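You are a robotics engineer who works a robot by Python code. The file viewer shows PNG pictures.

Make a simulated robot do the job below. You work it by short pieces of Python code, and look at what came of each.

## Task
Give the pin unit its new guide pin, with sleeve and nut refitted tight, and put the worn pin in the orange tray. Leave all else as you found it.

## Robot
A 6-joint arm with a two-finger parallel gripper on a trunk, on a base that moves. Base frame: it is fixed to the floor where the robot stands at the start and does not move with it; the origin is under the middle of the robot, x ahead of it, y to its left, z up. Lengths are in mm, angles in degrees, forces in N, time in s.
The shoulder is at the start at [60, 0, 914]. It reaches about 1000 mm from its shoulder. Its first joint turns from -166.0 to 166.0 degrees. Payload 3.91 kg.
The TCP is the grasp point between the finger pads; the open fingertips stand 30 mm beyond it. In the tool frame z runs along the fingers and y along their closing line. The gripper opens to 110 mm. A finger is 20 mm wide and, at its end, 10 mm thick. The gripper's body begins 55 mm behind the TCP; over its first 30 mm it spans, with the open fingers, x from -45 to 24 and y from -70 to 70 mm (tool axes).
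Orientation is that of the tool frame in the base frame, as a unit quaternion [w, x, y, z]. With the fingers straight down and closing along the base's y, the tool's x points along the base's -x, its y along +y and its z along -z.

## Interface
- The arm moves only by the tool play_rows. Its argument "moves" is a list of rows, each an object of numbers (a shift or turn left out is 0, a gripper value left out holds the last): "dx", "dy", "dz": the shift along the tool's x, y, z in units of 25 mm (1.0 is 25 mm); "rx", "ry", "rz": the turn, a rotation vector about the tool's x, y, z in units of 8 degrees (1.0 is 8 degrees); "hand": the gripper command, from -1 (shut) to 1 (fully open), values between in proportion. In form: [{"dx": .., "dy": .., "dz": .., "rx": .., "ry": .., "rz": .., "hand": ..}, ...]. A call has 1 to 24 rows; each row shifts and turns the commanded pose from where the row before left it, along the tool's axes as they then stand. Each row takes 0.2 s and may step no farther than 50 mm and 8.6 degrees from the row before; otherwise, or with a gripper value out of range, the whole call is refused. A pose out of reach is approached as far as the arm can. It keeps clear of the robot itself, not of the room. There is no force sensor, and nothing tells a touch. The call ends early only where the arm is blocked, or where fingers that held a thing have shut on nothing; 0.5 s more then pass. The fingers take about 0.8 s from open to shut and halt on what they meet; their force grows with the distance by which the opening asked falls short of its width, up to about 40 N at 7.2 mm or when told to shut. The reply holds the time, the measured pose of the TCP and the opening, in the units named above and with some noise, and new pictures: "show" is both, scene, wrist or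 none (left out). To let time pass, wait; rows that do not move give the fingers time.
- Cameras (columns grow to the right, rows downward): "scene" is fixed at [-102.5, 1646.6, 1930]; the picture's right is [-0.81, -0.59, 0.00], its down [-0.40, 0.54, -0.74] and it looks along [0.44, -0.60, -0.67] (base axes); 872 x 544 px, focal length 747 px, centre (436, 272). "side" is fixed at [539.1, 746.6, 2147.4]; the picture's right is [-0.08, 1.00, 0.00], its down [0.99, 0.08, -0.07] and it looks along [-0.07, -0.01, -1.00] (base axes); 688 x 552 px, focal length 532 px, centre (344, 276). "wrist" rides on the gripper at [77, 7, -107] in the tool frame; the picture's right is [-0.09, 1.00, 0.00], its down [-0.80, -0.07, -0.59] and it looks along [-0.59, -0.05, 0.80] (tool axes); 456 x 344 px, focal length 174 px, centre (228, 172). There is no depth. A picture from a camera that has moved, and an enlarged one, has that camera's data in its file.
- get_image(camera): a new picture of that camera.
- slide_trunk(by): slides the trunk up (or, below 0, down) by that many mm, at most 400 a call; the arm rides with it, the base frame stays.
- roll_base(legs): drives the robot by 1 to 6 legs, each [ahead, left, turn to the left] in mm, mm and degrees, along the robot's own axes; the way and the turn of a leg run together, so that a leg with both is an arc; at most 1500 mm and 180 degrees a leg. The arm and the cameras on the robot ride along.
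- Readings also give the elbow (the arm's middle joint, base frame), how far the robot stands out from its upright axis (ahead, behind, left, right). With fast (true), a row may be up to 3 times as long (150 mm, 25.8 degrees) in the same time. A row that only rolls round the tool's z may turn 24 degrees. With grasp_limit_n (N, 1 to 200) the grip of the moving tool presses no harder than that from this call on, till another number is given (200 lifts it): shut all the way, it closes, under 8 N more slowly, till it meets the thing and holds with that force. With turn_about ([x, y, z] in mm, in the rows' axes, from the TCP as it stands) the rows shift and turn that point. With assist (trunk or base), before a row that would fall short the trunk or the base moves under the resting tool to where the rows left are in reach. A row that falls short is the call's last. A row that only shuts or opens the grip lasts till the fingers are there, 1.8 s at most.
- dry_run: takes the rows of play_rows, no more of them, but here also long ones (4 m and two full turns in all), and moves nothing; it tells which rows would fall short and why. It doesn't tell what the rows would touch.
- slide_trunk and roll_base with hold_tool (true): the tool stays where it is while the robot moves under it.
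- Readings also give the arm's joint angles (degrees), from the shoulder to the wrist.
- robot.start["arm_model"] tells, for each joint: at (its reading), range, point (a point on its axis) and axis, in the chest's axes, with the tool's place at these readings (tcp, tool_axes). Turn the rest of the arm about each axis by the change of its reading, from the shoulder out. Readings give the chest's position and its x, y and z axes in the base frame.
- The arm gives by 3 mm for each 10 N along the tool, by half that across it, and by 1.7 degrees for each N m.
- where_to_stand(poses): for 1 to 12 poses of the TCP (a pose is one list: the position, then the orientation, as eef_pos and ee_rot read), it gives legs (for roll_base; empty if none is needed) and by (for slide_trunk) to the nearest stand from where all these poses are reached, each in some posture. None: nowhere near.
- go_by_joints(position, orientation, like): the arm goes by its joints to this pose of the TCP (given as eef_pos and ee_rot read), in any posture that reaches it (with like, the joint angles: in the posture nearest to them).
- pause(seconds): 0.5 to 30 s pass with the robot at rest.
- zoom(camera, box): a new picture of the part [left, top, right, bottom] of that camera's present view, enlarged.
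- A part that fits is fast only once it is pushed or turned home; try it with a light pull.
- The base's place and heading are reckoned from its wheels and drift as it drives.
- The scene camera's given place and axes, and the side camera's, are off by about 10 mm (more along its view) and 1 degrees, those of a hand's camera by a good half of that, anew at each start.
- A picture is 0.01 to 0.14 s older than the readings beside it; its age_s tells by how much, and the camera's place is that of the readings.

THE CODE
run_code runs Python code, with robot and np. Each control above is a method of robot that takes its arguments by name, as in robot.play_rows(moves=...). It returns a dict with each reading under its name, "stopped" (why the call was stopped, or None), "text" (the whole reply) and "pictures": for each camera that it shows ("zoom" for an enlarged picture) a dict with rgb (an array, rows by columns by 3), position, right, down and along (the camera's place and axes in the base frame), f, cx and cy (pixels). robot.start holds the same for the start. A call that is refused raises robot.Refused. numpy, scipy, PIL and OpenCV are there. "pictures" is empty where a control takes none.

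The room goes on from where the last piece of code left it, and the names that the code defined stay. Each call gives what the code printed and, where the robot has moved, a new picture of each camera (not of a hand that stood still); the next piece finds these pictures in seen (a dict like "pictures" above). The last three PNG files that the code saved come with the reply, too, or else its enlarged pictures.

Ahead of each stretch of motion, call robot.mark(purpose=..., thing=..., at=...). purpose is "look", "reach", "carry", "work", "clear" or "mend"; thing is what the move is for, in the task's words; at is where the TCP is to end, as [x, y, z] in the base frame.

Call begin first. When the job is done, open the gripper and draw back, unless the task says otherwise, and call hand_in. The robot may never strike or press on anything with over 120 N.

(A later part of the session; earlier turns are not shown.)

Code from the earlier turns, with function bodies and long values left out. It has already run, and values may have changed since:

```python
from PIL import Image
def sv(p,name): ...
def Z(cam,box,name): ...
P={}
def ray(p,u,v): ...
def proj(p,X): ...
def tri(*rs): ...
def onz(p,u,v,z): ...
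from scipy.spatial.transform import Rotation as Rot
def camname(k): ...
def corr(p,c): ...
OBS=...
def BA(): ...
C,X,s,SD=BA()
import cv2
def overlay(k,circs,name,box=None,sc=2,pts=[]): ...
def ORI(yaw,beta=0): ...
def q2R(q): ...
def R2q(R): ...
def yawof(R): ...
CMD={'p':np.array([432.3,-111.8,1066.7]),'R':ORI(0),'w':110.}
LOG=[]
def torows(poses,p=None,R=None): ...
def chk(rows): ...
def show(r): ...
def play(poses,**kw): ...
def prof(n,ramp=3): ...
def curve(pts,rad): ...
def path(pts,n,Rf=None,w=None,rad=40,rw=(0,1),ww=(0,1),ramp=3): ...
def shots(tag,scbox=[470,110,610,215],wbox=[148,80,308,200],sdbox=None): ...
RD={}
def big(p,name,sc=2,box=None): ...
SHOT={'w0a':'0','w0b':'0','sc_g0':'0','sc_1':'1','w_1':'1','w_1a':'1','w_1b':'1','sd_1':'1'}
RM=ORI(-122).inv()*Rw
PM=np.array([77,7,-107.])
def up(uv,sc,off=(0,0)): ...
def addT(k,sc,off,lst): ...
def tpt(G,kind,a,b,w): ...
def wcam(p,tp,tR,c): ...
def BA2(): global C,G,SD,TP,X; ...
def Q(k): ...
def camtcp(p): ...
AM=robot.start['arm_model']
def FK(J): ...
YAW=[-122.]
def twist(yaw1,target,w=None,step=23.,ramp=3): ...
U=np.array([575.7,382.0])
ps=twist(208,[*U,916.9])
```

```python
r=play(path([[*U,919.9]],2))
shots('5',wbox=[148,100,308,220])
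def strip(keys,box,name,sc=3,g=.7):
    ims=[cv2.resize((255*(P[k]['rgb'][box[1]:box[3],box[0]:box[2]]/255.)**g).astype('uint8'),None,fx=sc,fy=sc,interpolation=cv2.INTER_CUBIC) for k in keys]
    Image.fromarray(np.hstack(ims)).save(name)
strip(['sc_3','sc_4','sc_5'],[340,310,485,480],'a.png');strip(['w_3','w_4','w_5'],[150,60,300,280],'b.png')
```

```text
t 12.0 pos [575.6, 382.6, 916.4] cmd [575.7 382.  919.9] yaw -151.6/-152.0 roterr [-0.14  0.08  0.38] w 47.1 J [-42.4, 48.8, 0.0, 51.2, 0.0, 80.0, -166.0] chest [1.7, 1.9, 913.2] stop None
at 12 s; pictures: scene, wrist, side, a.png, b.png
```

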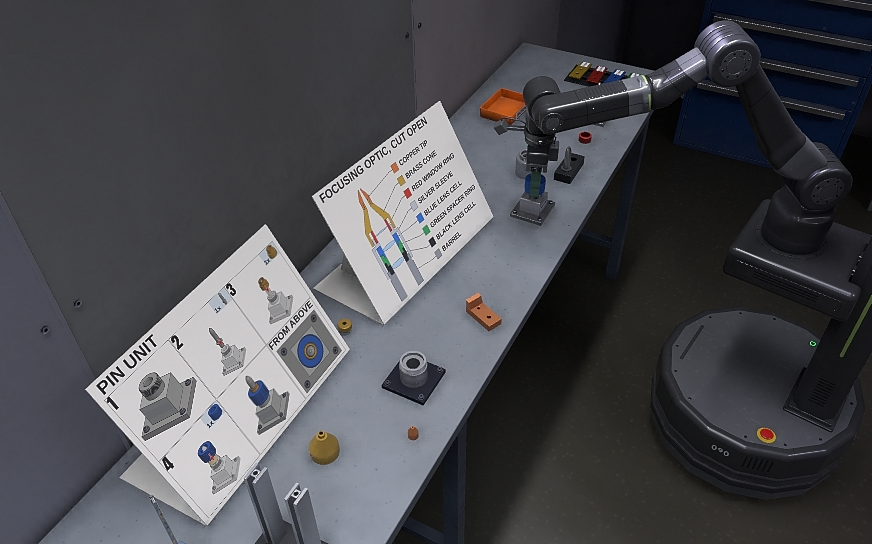

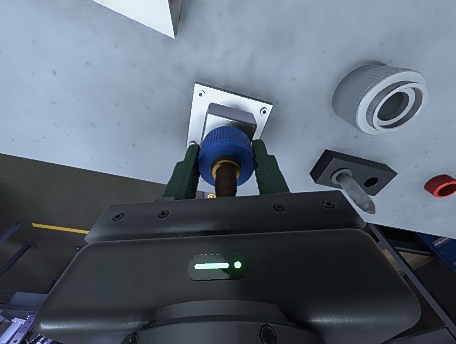

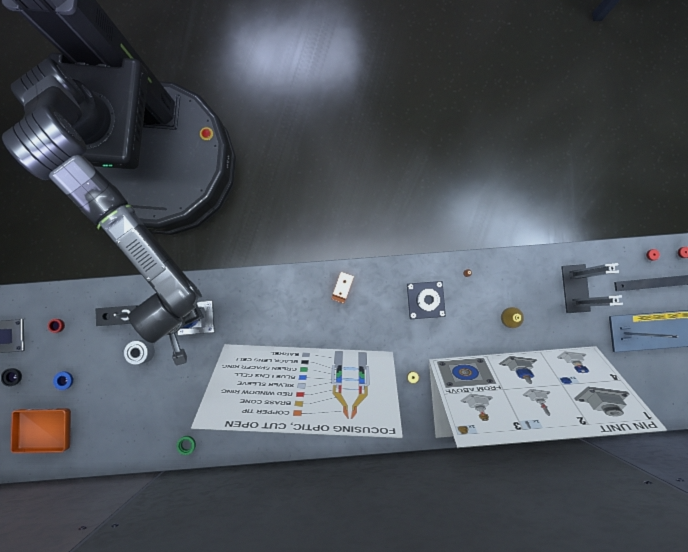

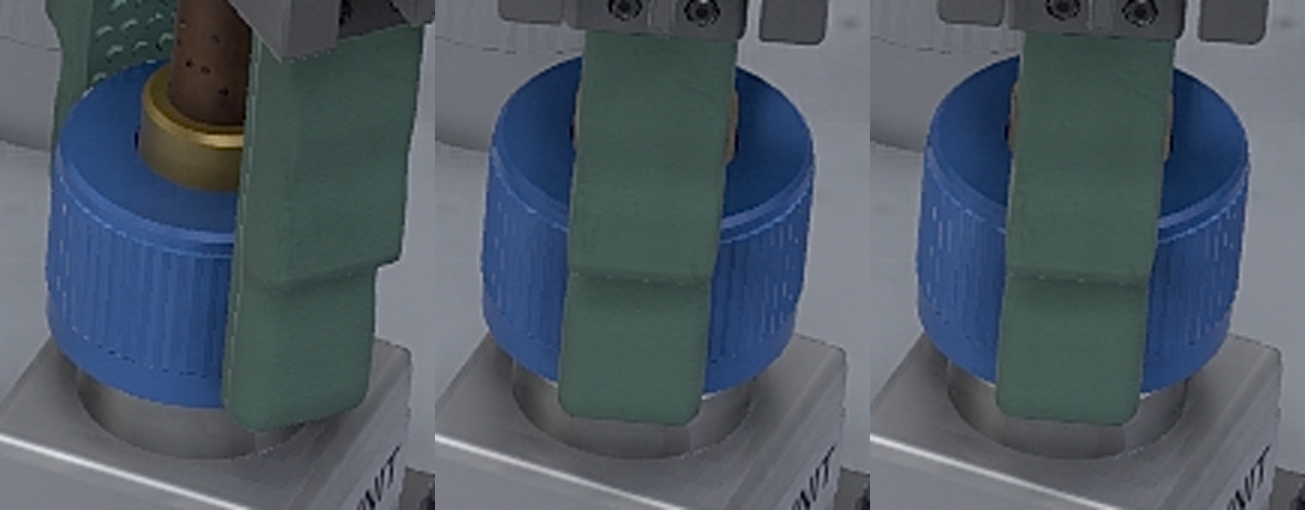

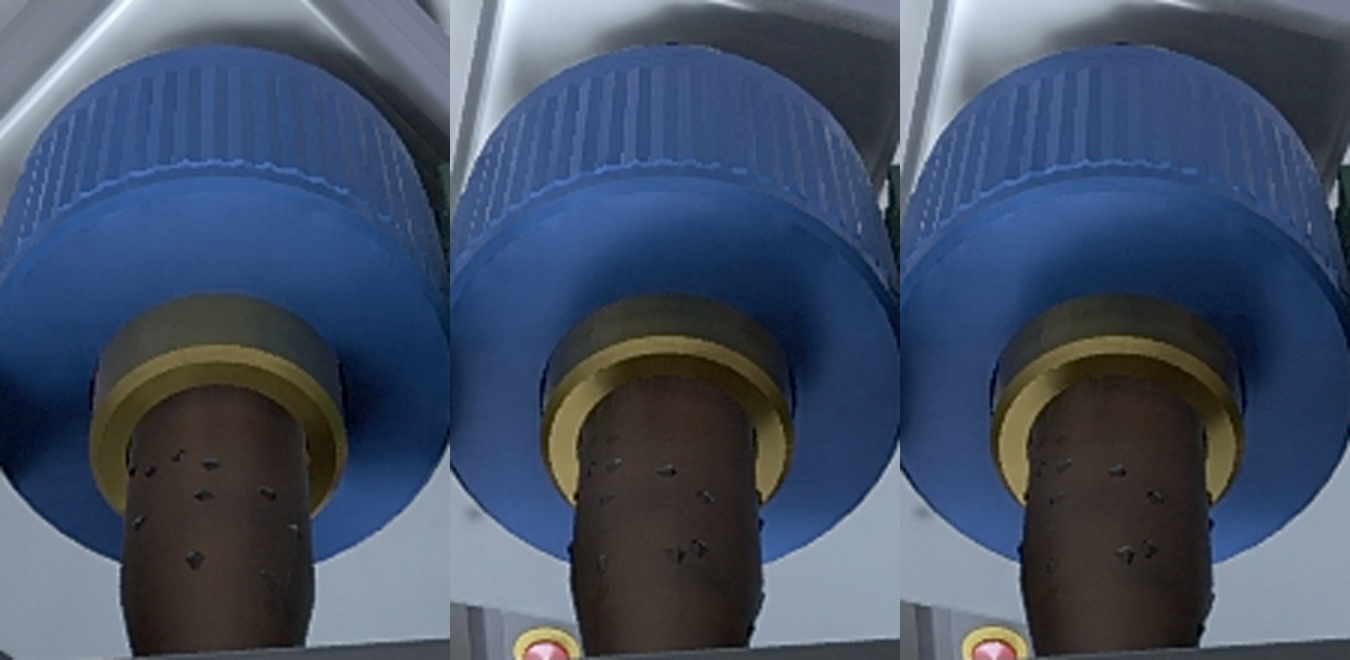

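```python
robot.mark(purpose='reach',thing='nut',at=[*U,916.4])
def seq(*fs):
    sv_=dict(CMD);y=YAW[0];out=[]
    for f in fs:
        ps=f();out+=ps;CMD['p']=np.array(ps[-1][0],float);CMD['R']=ps[-1][1]
    CMD.update(sv_);YAW[0]=y;return out
def hold(n,w=None): return [(CMD['p'].copy(),CMD['R'],w)]*n
ps=seq(lambda:path([[*U,916.4]],2,w=64),lambda:hold(1),lambda:twist(-124,[*U,916.4],step=23.9,ramp=2))
print(chk(torows(ps)))
r=play(ps);YAW[0]=-124.
P['w_6']=Z('wrist',[148,100,308,220],'b.png');RD['6']=LOG[-1]
```

```text
(18, np.float64(1.7500000000000002), np.float64(23.71432))
t 16.2 pos [575.4, 381.6, 917.1] cmd [575.7 382.  916.4] yaw -124.2/-124.0 roterr [-0.05  0.1  -0.21] w 63.7 J [-42.3, 48.7, 0.0, 51.4, 0.0, 79.8, 166.4] chest [1.0, 1.2, 913.7] stop None
at 16 s; pictures: scene, wrist, side, b.png
```

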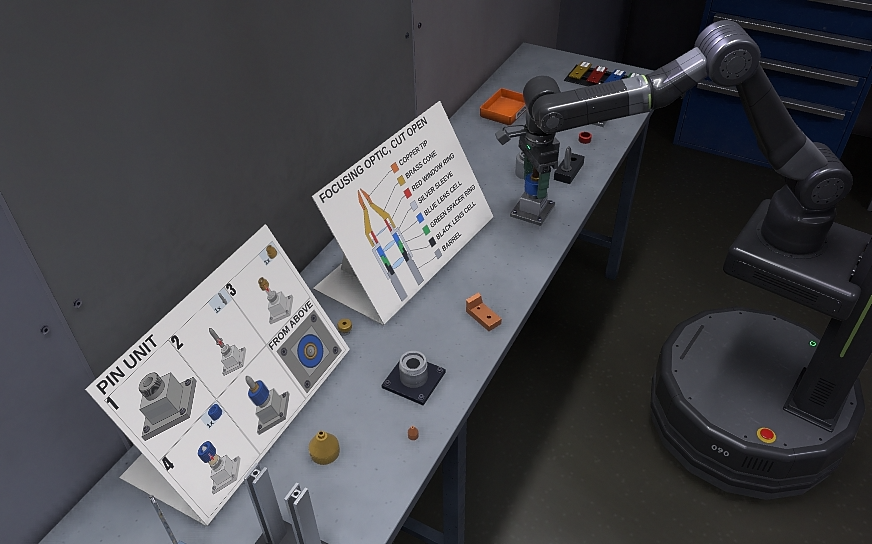

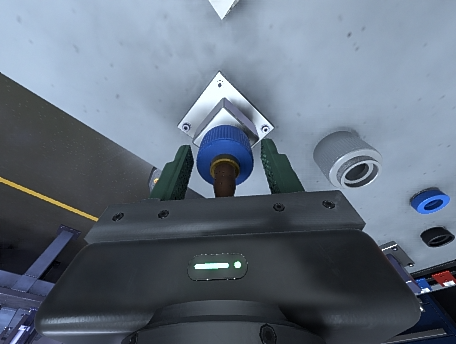

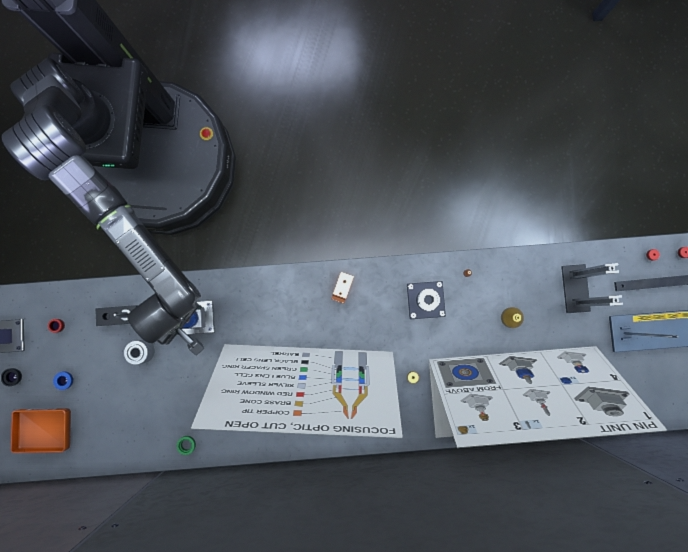

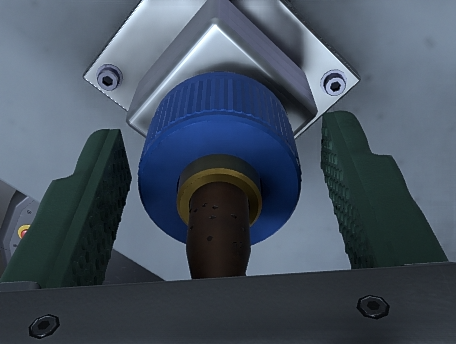

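```python
U=np.array([575.7,382.6])
robot.mark(purpose='work',thing='nut',at=[*U,920])
r=play(seq(lambda:path([[*U,916.0]],1),lambda:hold(1,0)))
r=play(twist(208,[*U,920.5]));YAW[0]=208.
shots('7',wbox=[148,100,308,220])
strip(['sc_3','sc_5','sc_7'],[340,310,485,480],'a.png');strip(['w_3','w_5','w_7'],[150,60,300,280],'b.png')
```

```text
t 17.4 pos [576.7, 384.0, 915.6] cmd [575.7 382.6 916. ] yaw -124.1/-124.0 roterr [-0.05  0.1  -0.05] w 47.1 J [-42.3, 49.0, 0.0, 50.8, 0.1, 80.2, 166.4] chest [0.7, 1.4, 913.7] stop None
t 21.2 pos [576.9, 384.2, 918.1] cmd [575.7 382.6 920.5] yaw -151.9/-152.0 roterr [-0.   -0.    0.13] w 47.1 J [-42.3, 48.6, 0.0, 51.1, 0.1, 80.1, -165.8] chest [1.7, 2.9, 914.0] stop None
at 21 s; pictures: scene, wrist, side, a.png, b.png
```

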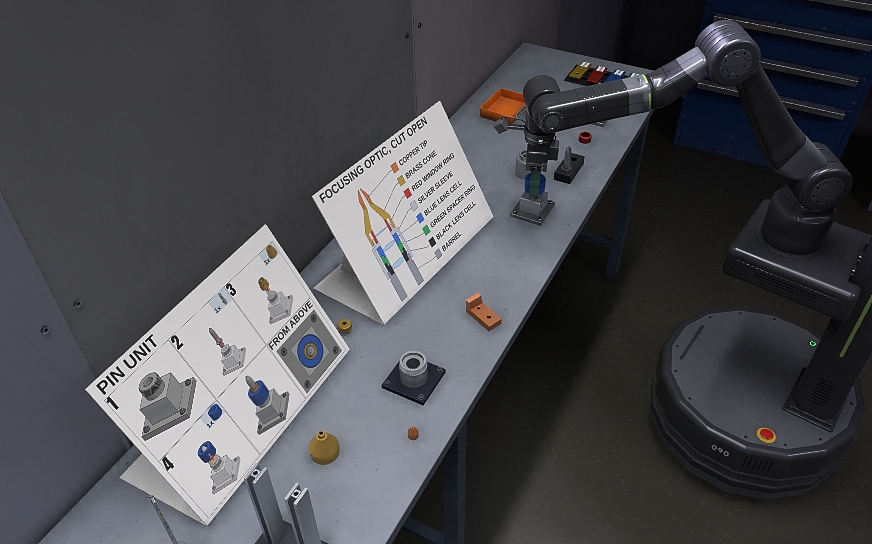

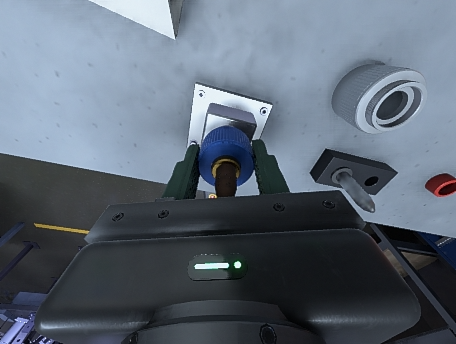

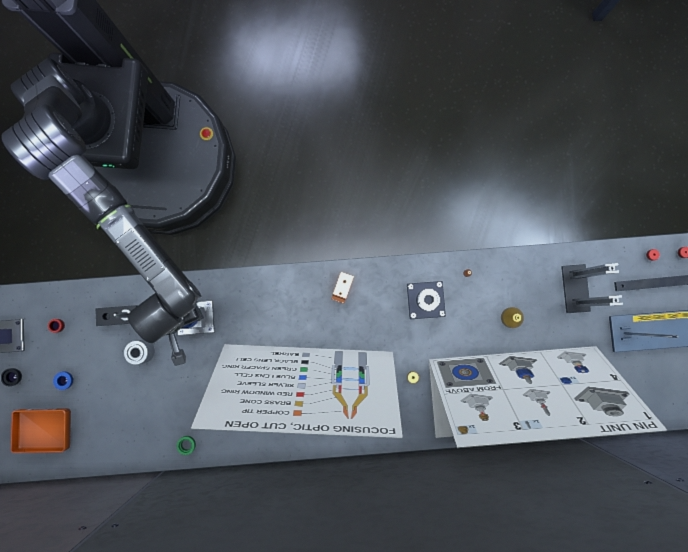

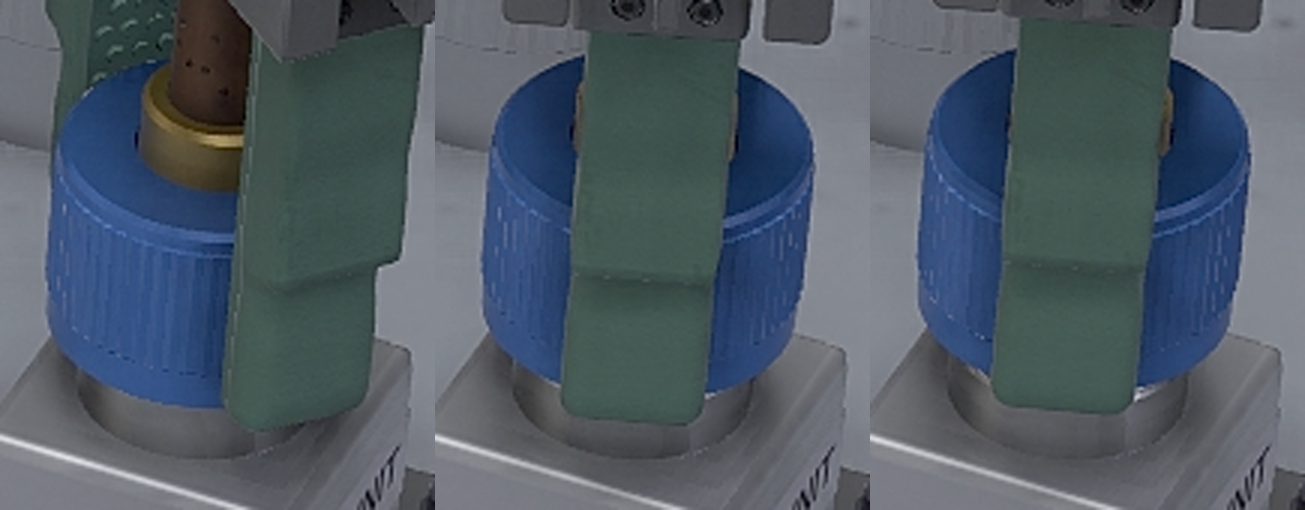

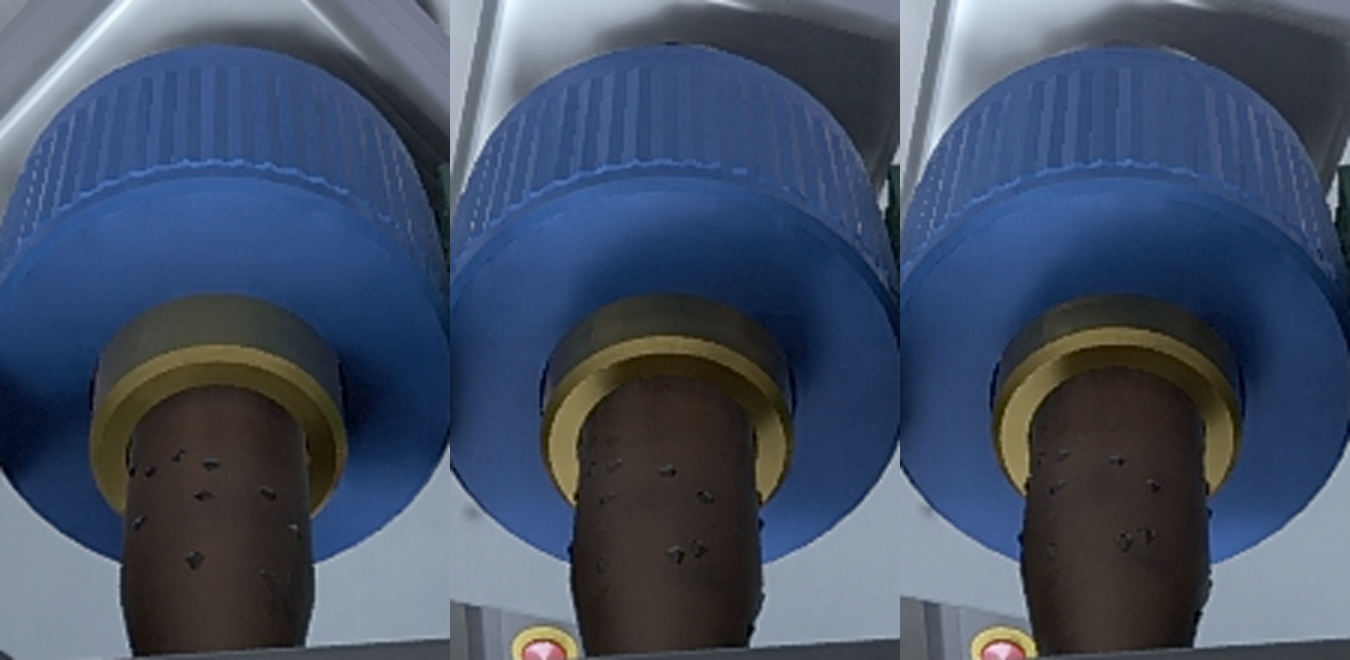

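```python
robot.mark(purpose='reach',thing='nut',at=[*U,918])
r=play(seq(lambda:path([[*U,917.9]],2,w=64),lambda:hold(1),lambda:twist(-124,[*U,917.9],step=23.9,ramp=2)));YAW[0]=-124.
P['w_8']=Z('wrist',[148,100,308,220],'c.png');RD['8']=LOG[-1]
robot.mark(purpose='work',thing='nut',at=[*U,922.5])
r=play(hold(1,0))
r=play(twist(208,[*U,922.5]));YAW[0]=208.
shots('9',wbox=[148,100,308,220])
strip(['sc_5','sc_7','sc_9'],[340,310,485,480],'a.png');strip(['w_7','w_8','w_9'],[150,60,300,280],'b.png')
print([l[1]['robot x, y, heading'] for l in LOG])
```

```text
t 25.3 pos [576.5, 383.6, 919.4] cmd [575.7 382.6 917.9] yaw -124.1/-124.0 roterr [-0.05  0.1  -0.05] w 64.1 J [-42.4, 48.8, 0.0, 50.8, 0.1, 80.5, 166.5] chest [1.2, 2.7, 913.4] stop None
t 26.8 pos [575.3, 382.3, 919.3] cmd [575.7 382.6 917.9] yaw -123.9/-124.0 roterr [-0.16  0.3   0.05] w 46.9 J [-42.4, 48.8, 0.0, 50.7, 0.0, 80.6, 166.3] chest [1.2, 2.5, 913.4] stop None
t 30.6 pos [575.7, 381.4, 920.3] cmd [575.7 382.6 922.5] yaw -151.9/-152.0 roterr [0.08 0.14 0.13] w 46.9 J [-42.3, 48.6, 0.0, 50.9, 0.1, 80.5, -165.7] chest [1.4, 3.1, 913.3] stop None
[[-2.0, -1.6, 0.0], [-2.0, -1.6, 0.0], [-1.9, -1.6, 0.0], [-2.0, -1.6, 0.0], [-2.0, -1.6, 0.0], [-2.0, -1.6, 0.0], [-2.0, -1.6, 0.0], [-2.0, -1.6, 0.0], [-2.0, -1.6, 0.0], [-2.0, -1.6, 0.0], [-2.0, -1.6, 0.0]]
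at 31 s; pictures: scene, wrist, side, c.png, a.png, b.png
```

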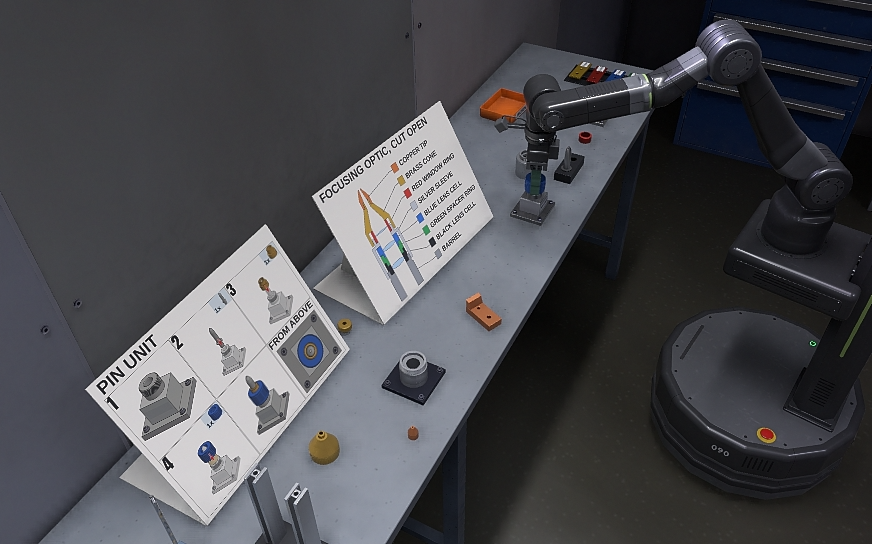

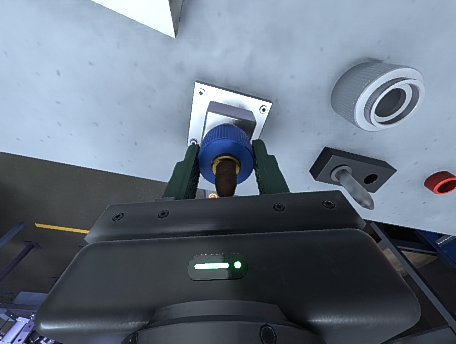

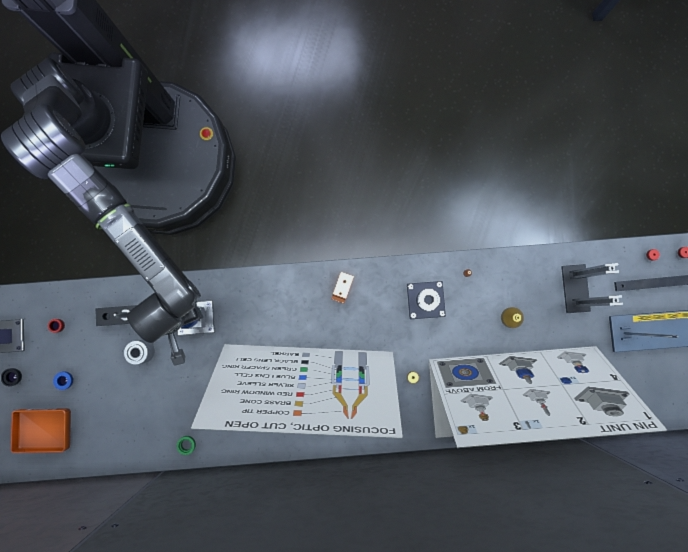

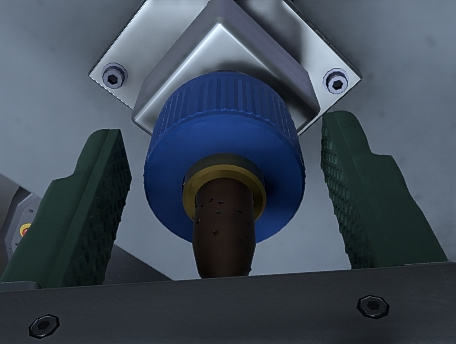

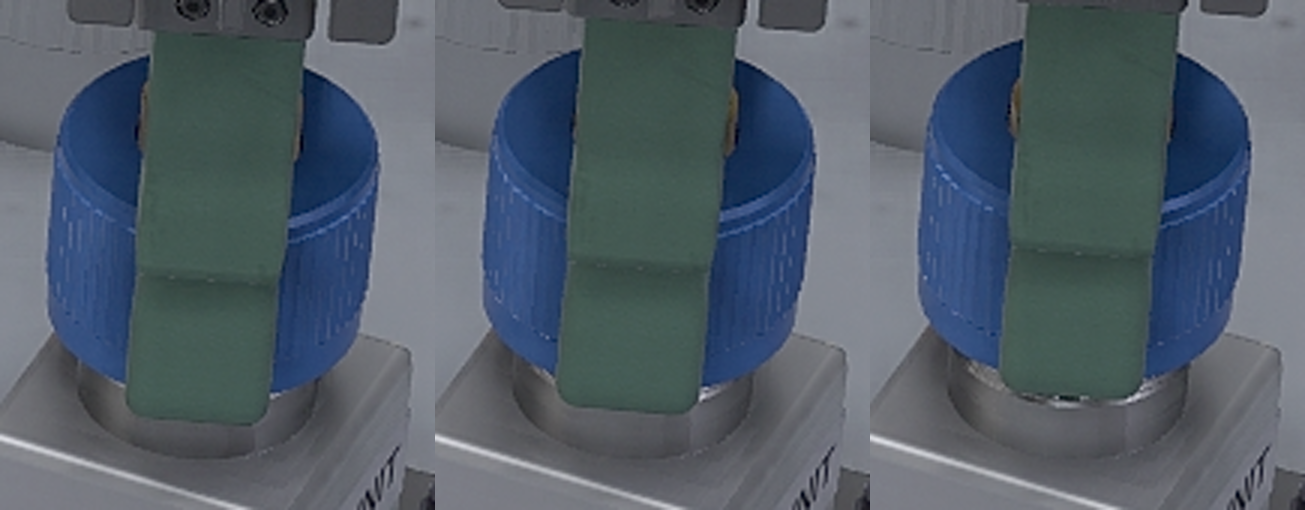

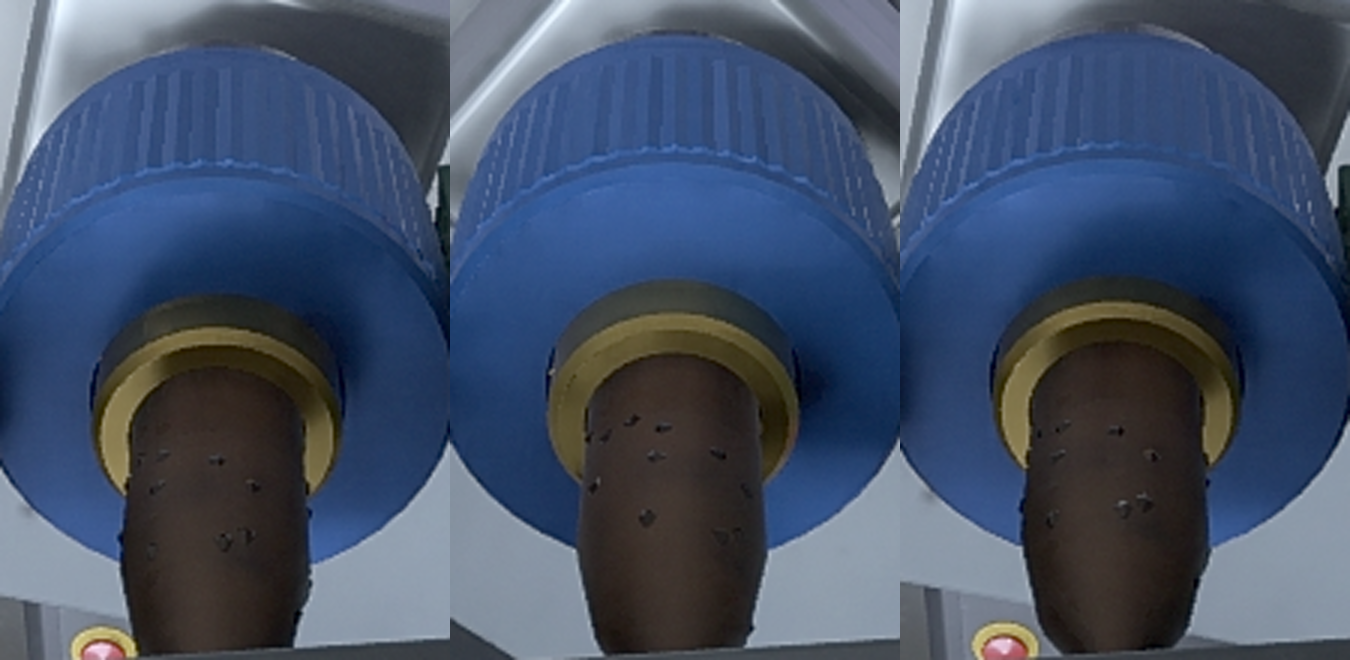

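```python
robot.mark(purpose='reach',thing='nut',at=[*U,919.5])
r=play(seq(lambda:path([[*U,919.2]],2,w=64),lambda:hold(1),lambda:twist(-124,[*U,919.2],step=23.9,ramp=2)));YAW[0]=-124.
P['w_10']=Z('wrist',[148,100,308,220],'c.png');RD['10']=LOG[-1]
robot.mark(purpose='work',thing='nut',at=[*U,924.5])
r=play(hold(1,0))
r=play(twist(206,[*U,924.5]));YAW[0]=206.
shots('11',wbox=[148,100,308,220])
strip(['sc_7','sc_9','sc_11'],[340,310,485,480],'a.png');strip(['w_9','w_10','w_11'],[150,60,300,280],'b.png')
```

```text
t 34.5 pos [575.4, 381.9, 919.4] cmd [575.7 382.6 919.2] yaw -124.2/-124.0 roterr [-0.21  0.15 -0.21] w 64.0 J [-42.3, 48.7, 0.0, 50.8, 0.0, 80.7, 166.5] chest [1.2, 2.7, 913.4] stop None
t 35.7 pos [575.7, 382.3, 919.1] cmd [575.7 382.6 919.2] yaw -124.1/-124.0 roterr [-0.26 -0.01 -0.05] w 46.6 J [-42.4, 48.7, 0.0, 50.9, -0.1, 80.3, 166.4] chest [1.5, 2.9, 913.4] stop None
t 39.5 pos [576.4, 382.6, 924.5] cmd [575.7 382.6 924.5] yaw -153.8/-154.0 roterr [-0.25  0.06  0.24] w 46.6 J [-42.4, 48.6, 0.0, 50.1, -0.1, 81.3, -163.7] chest [1.2, 2.7, 913.4] stop None
at 39 s; pictures: scene, wrist, side, c.png, a.png, b.png
```

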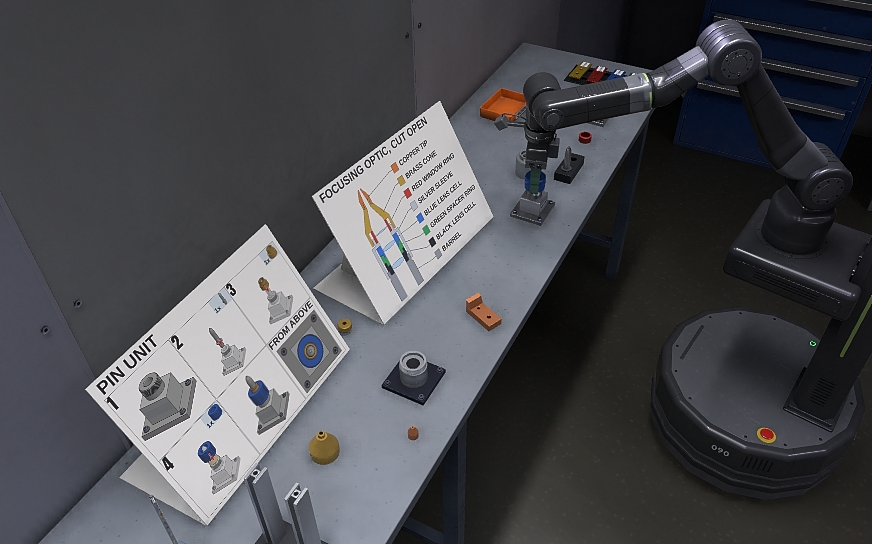

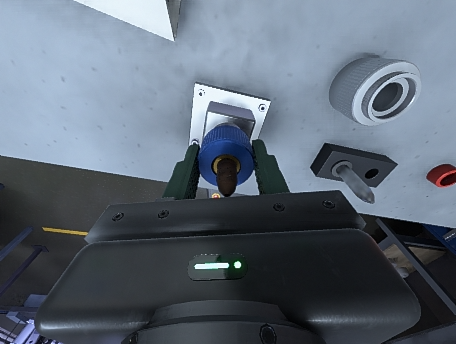

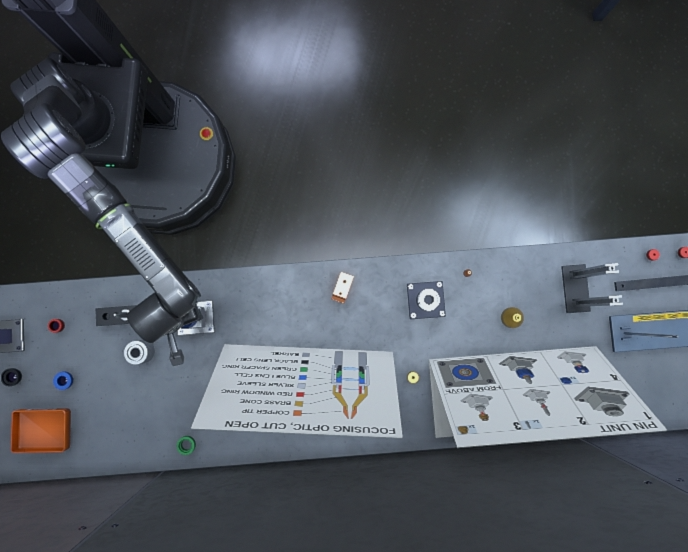

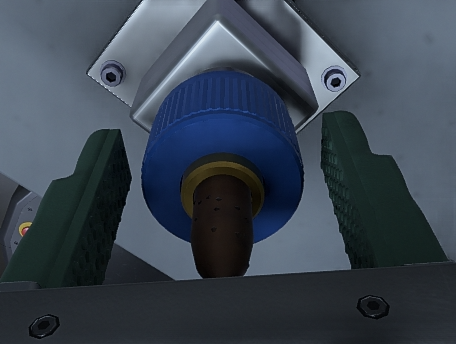

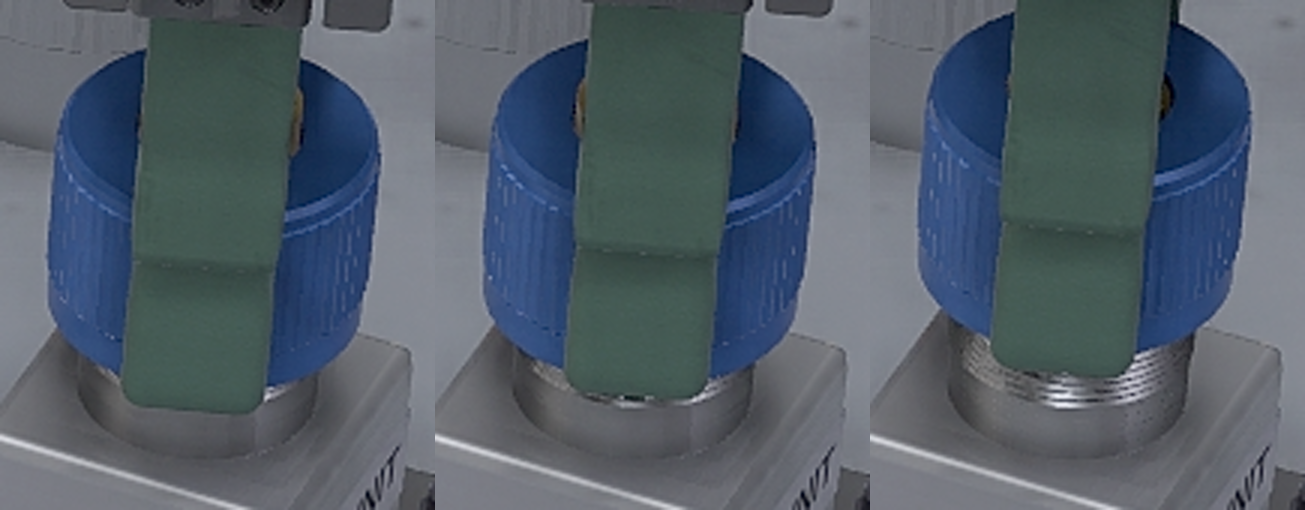

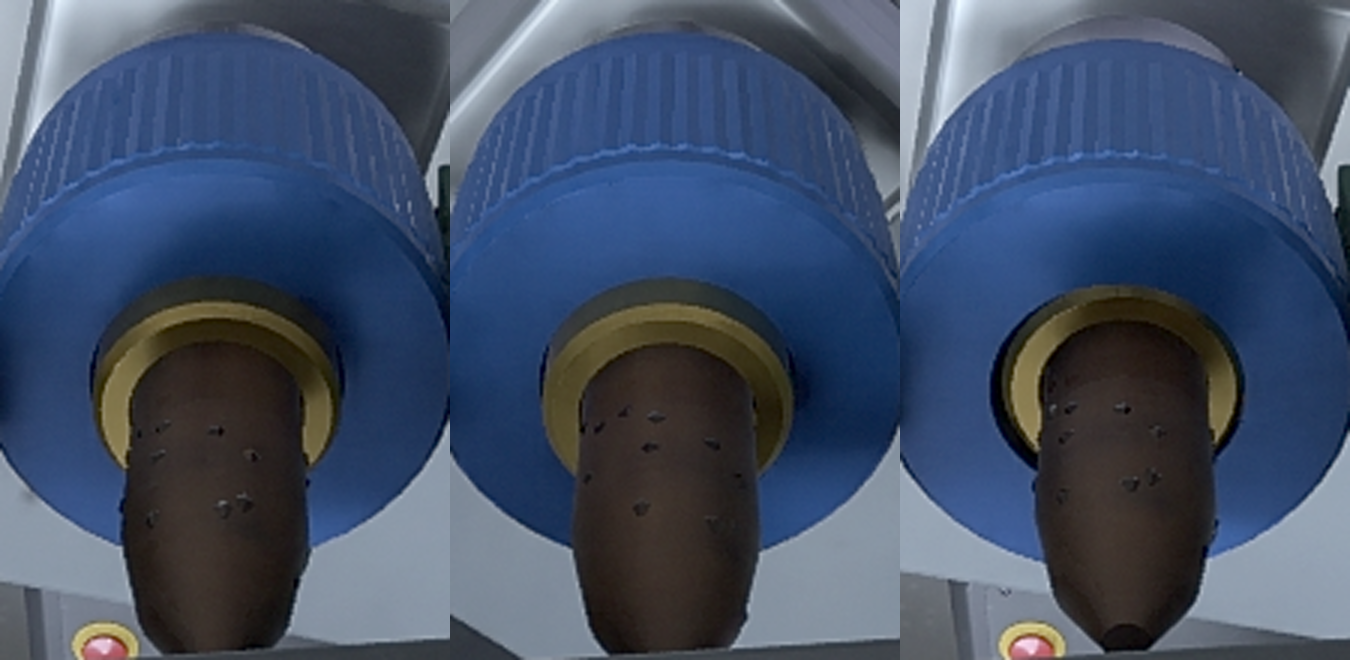

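```python
NS=np.array([505.,560]);SS=np.array([545.,480])
overlay('sc_11',[(575.7,382.2,890.8,47),(575.7,382.2,921.5,46)],'c.png',[330,300,500,480],4)
ps=seq(lambda:path([[*U,945]],4,ramp=2)[:4],lambda:path([[*U,1020],[*NS,1000],[*NS,862]],17,rad=[25,80],ramp=3))
print(chk(torows(ps)));t=robot.dry_run(moves=torows(ps))['text'];print(t)
for p_,_,_ in ps: print(p_)
```

```text
(21, np.float64(24.52236038164964), np.float64(0.0))
every row is in reach
[575.7  382.6  927.92]
[575.7  382.6  934.75]
[575.7  382.6  941.58]
[575.7 382.6 945. ]
[575.7  382.6  953.17]
[575.7  382.6  969.52]
[575.7  382.6  994.04]
[ 572.23  391.31 1015.29]
[ 563.3   413.71 1016.49]
[ 554.27  436.36 1013.94]
[ 545.24  459.02 1011.38]
[ 536.22  481.67 1008.83]
[ 527.26  504.14 1004.91]
[518.84 525.28 995.98]
[511.86 542.8  980.51]
[507.34 554.12 959.37]
[505.31 559.23 935.54]
[505.   560.   911.04]
[505.   560.   886.52]
[505.   560.   870.17]
[505. 560. 862.]
at 39 s; pictures: scene, wrist, side, c.png
```

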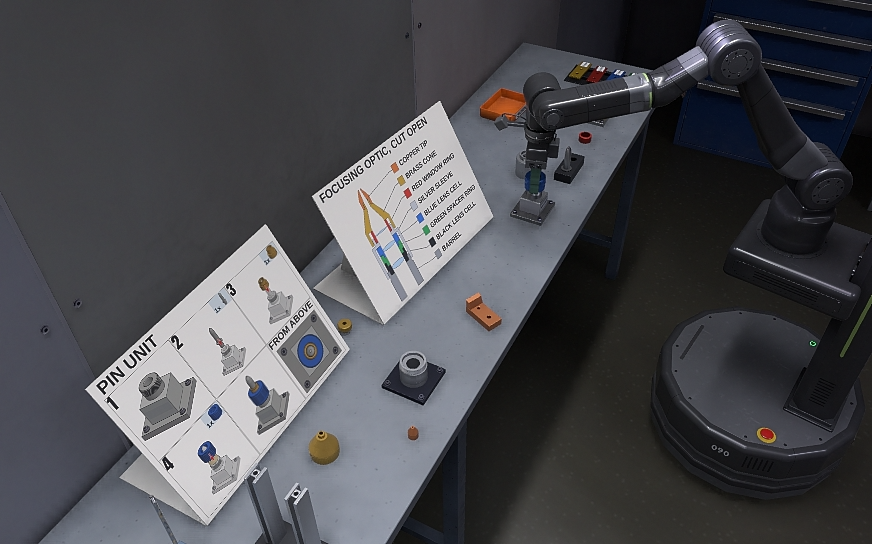

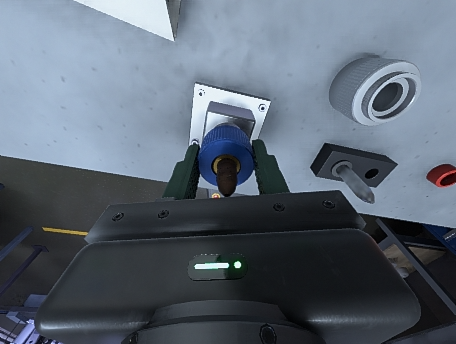

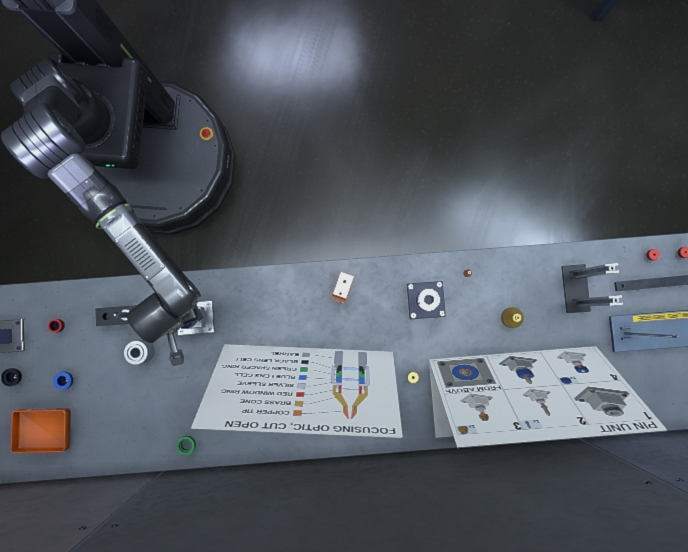

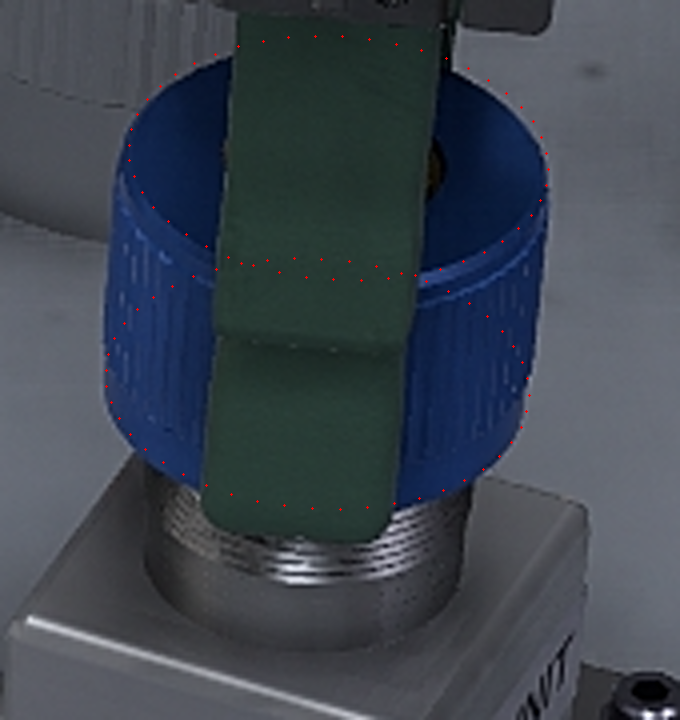

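```python
def path2(pts,vmax=28,v0=4,v1=3,acc=1.6,rad=40,Rf=None,rw=(0,1),w=None,ww=0):
    f,L=curve([CMD['p']]+list(pts),rad)
    n=2
    while True:
        i=np.arange(n);v=np.minimum(vmax,np.minimum(v0*acc**i,v1*acc**i[::-1]))
        if v.sum()>=L: break
        n+=1
    us=np.cumsum(v)/v.sum();out=[]
    idx=[i for i,u in enumerate(us) if (us[i-1] if i else 0)>=rw[0]-1e-9 and u<=rw[1]+1e-9]
    ts=np.zeros(n)
    if Rf is not None: ts[idx]=prof(len(idx),2);ts[idx[-1]:]=1
    for u,t in zip(us,ts):
        R=CMD['R'] if Rf is None else Rf(t) if callable(Rf) else CMD['R']*Rot.from_rotvec((CMD['R'].inv()*Rf).as_rotvec()*t)
        out.append((f(u),R,w if (w is not None and u>=ww) else None))
    return out
ps=path2([[*U,1018],[*NS,998],[*NS,853]],rad=[22,80],v0=5,v1=3,acc=1.7)
print(chk(torows(ps)));t=robot.dry_run(moves=torows(ps))['text'];print(t)
assert 'every row' in t
robot.mark(purpose='carry',thing='nut',at=[*NS,853])
r=play(ps)
shots('12',scbox=[460,145,620,295],wbox=[148,100,308,220]);P['sd_12']=Z('side',[155,285,235,349],'c.png')
```

```text
(20, np.float64(26.491014036603055), np.float64(0.0))
every row is in reach
t 43.7 pos [506.1, 560.1, 854.3] cmd [505. 560. 853.] yaw -153.9/-154.0 roterr [-0.25  0.06  0.13] w 46.6 J [-56.7, 63.0, 0.0, 34.0, -0.1, 83.1, -149.3] chest [0.7, 3.0, 914.4] stop None
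at 44 s; pictures: scene, wrist, side, a.png, b.png, c.png
```

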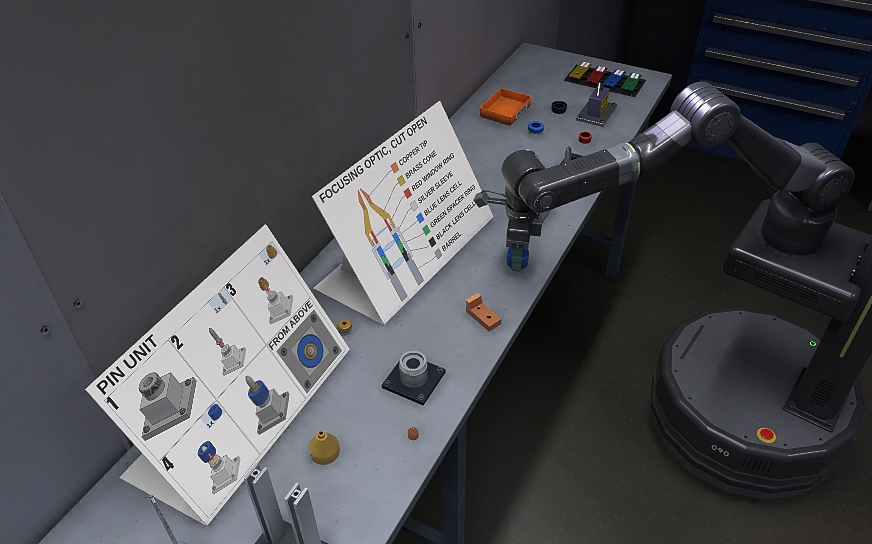

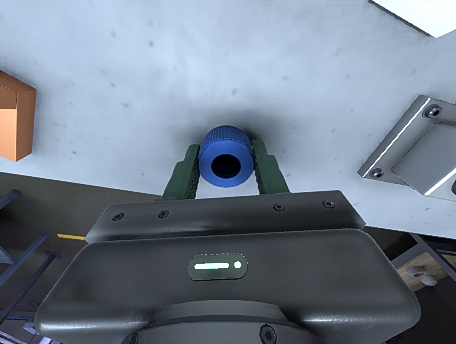

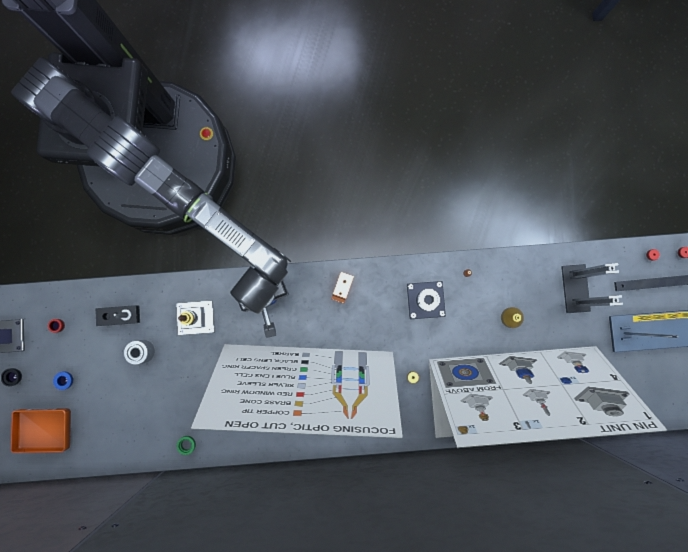

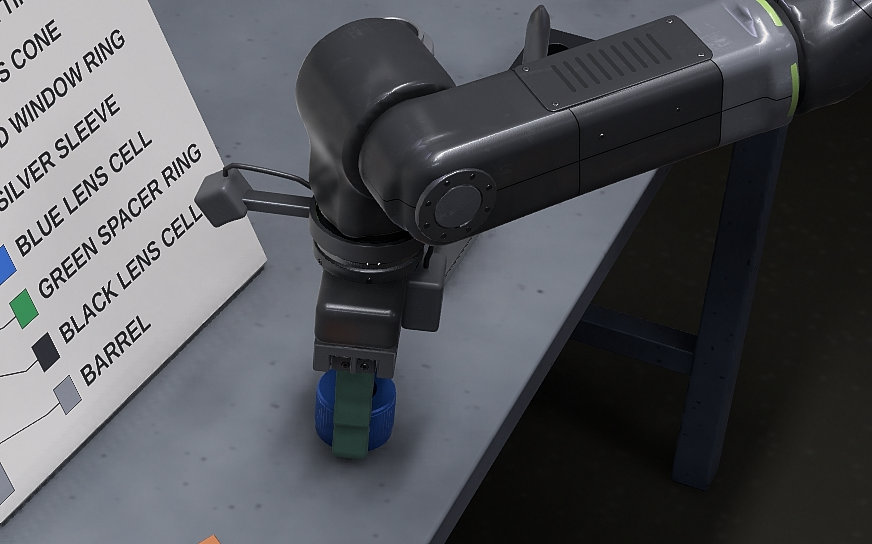

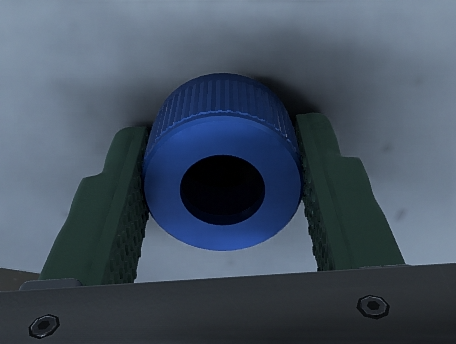

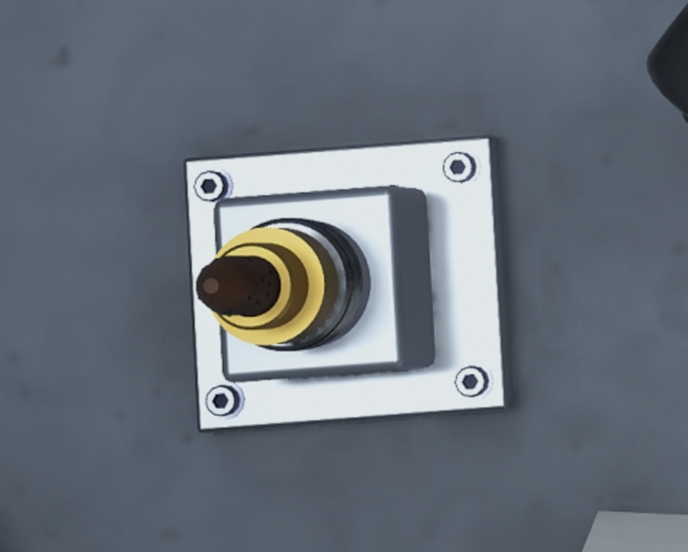

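```python
robot.mark(purpose='clear',thing='nut',at=[*NS,900])
r=play(hold(1,64));P['w_13']=Z('wrist',[148,100,308,220],'c.png');RD['13']=LOG[-1]
ps=path2([[*NS,1000],[*U,1015],[*U,930]],rad=[70,25],v0=10,v1=6,vmax=30,Rf=lambda t:ORI(206-88*t),rw=(.02,.95))
print(chk(torows(ps)));t=robot.dry_run(moves=torows(ps))['text'];print(t);assert 'every row' in t
robot.mark(purpose='reach',thing='sleeve',at=[*U,924])
r=play(ps);YAW[0]=118.
shots('14',wbox=[148,100,308,220])
UC=X['otip'][:2]
overlay('sc_14',[(*UC,906.5,32),(*UC,891.5,32),(*UC,887.5,36),(*UC,920.5,23)],'c.png',[330,280,500,480],5)
```

```text
t 44.5 pos [506.6, 561.1, 854.4] cmd [505. 560. 853.] yaw -153.9/-154.0 roterr [-0.27  0.17  0.13] w 63.6 J [-56.7, 63.0, 0.0, 33.7, -0.1, 83.4, -149.3] chest [0.6, 2.9, 914.4] stop None
(17, np.float64(28.680831640008282), np.float64(7.33336))
every row is in reach
t 48.2 pos [576.9, 383.4, 930.6] cmd [575.7 382.6 930. ] yaw 118.4/118.0 roterr [0.02 0.26 0.41] w 63.6 J [-42.3, 48.5, 0.0, 49.1, 0.2, 82.5, -76.0] chest [1.8, 2.1, 913.1] stop None
at 48 s; pictures: scene, wrist, side, a.png, b.png, c.png
```

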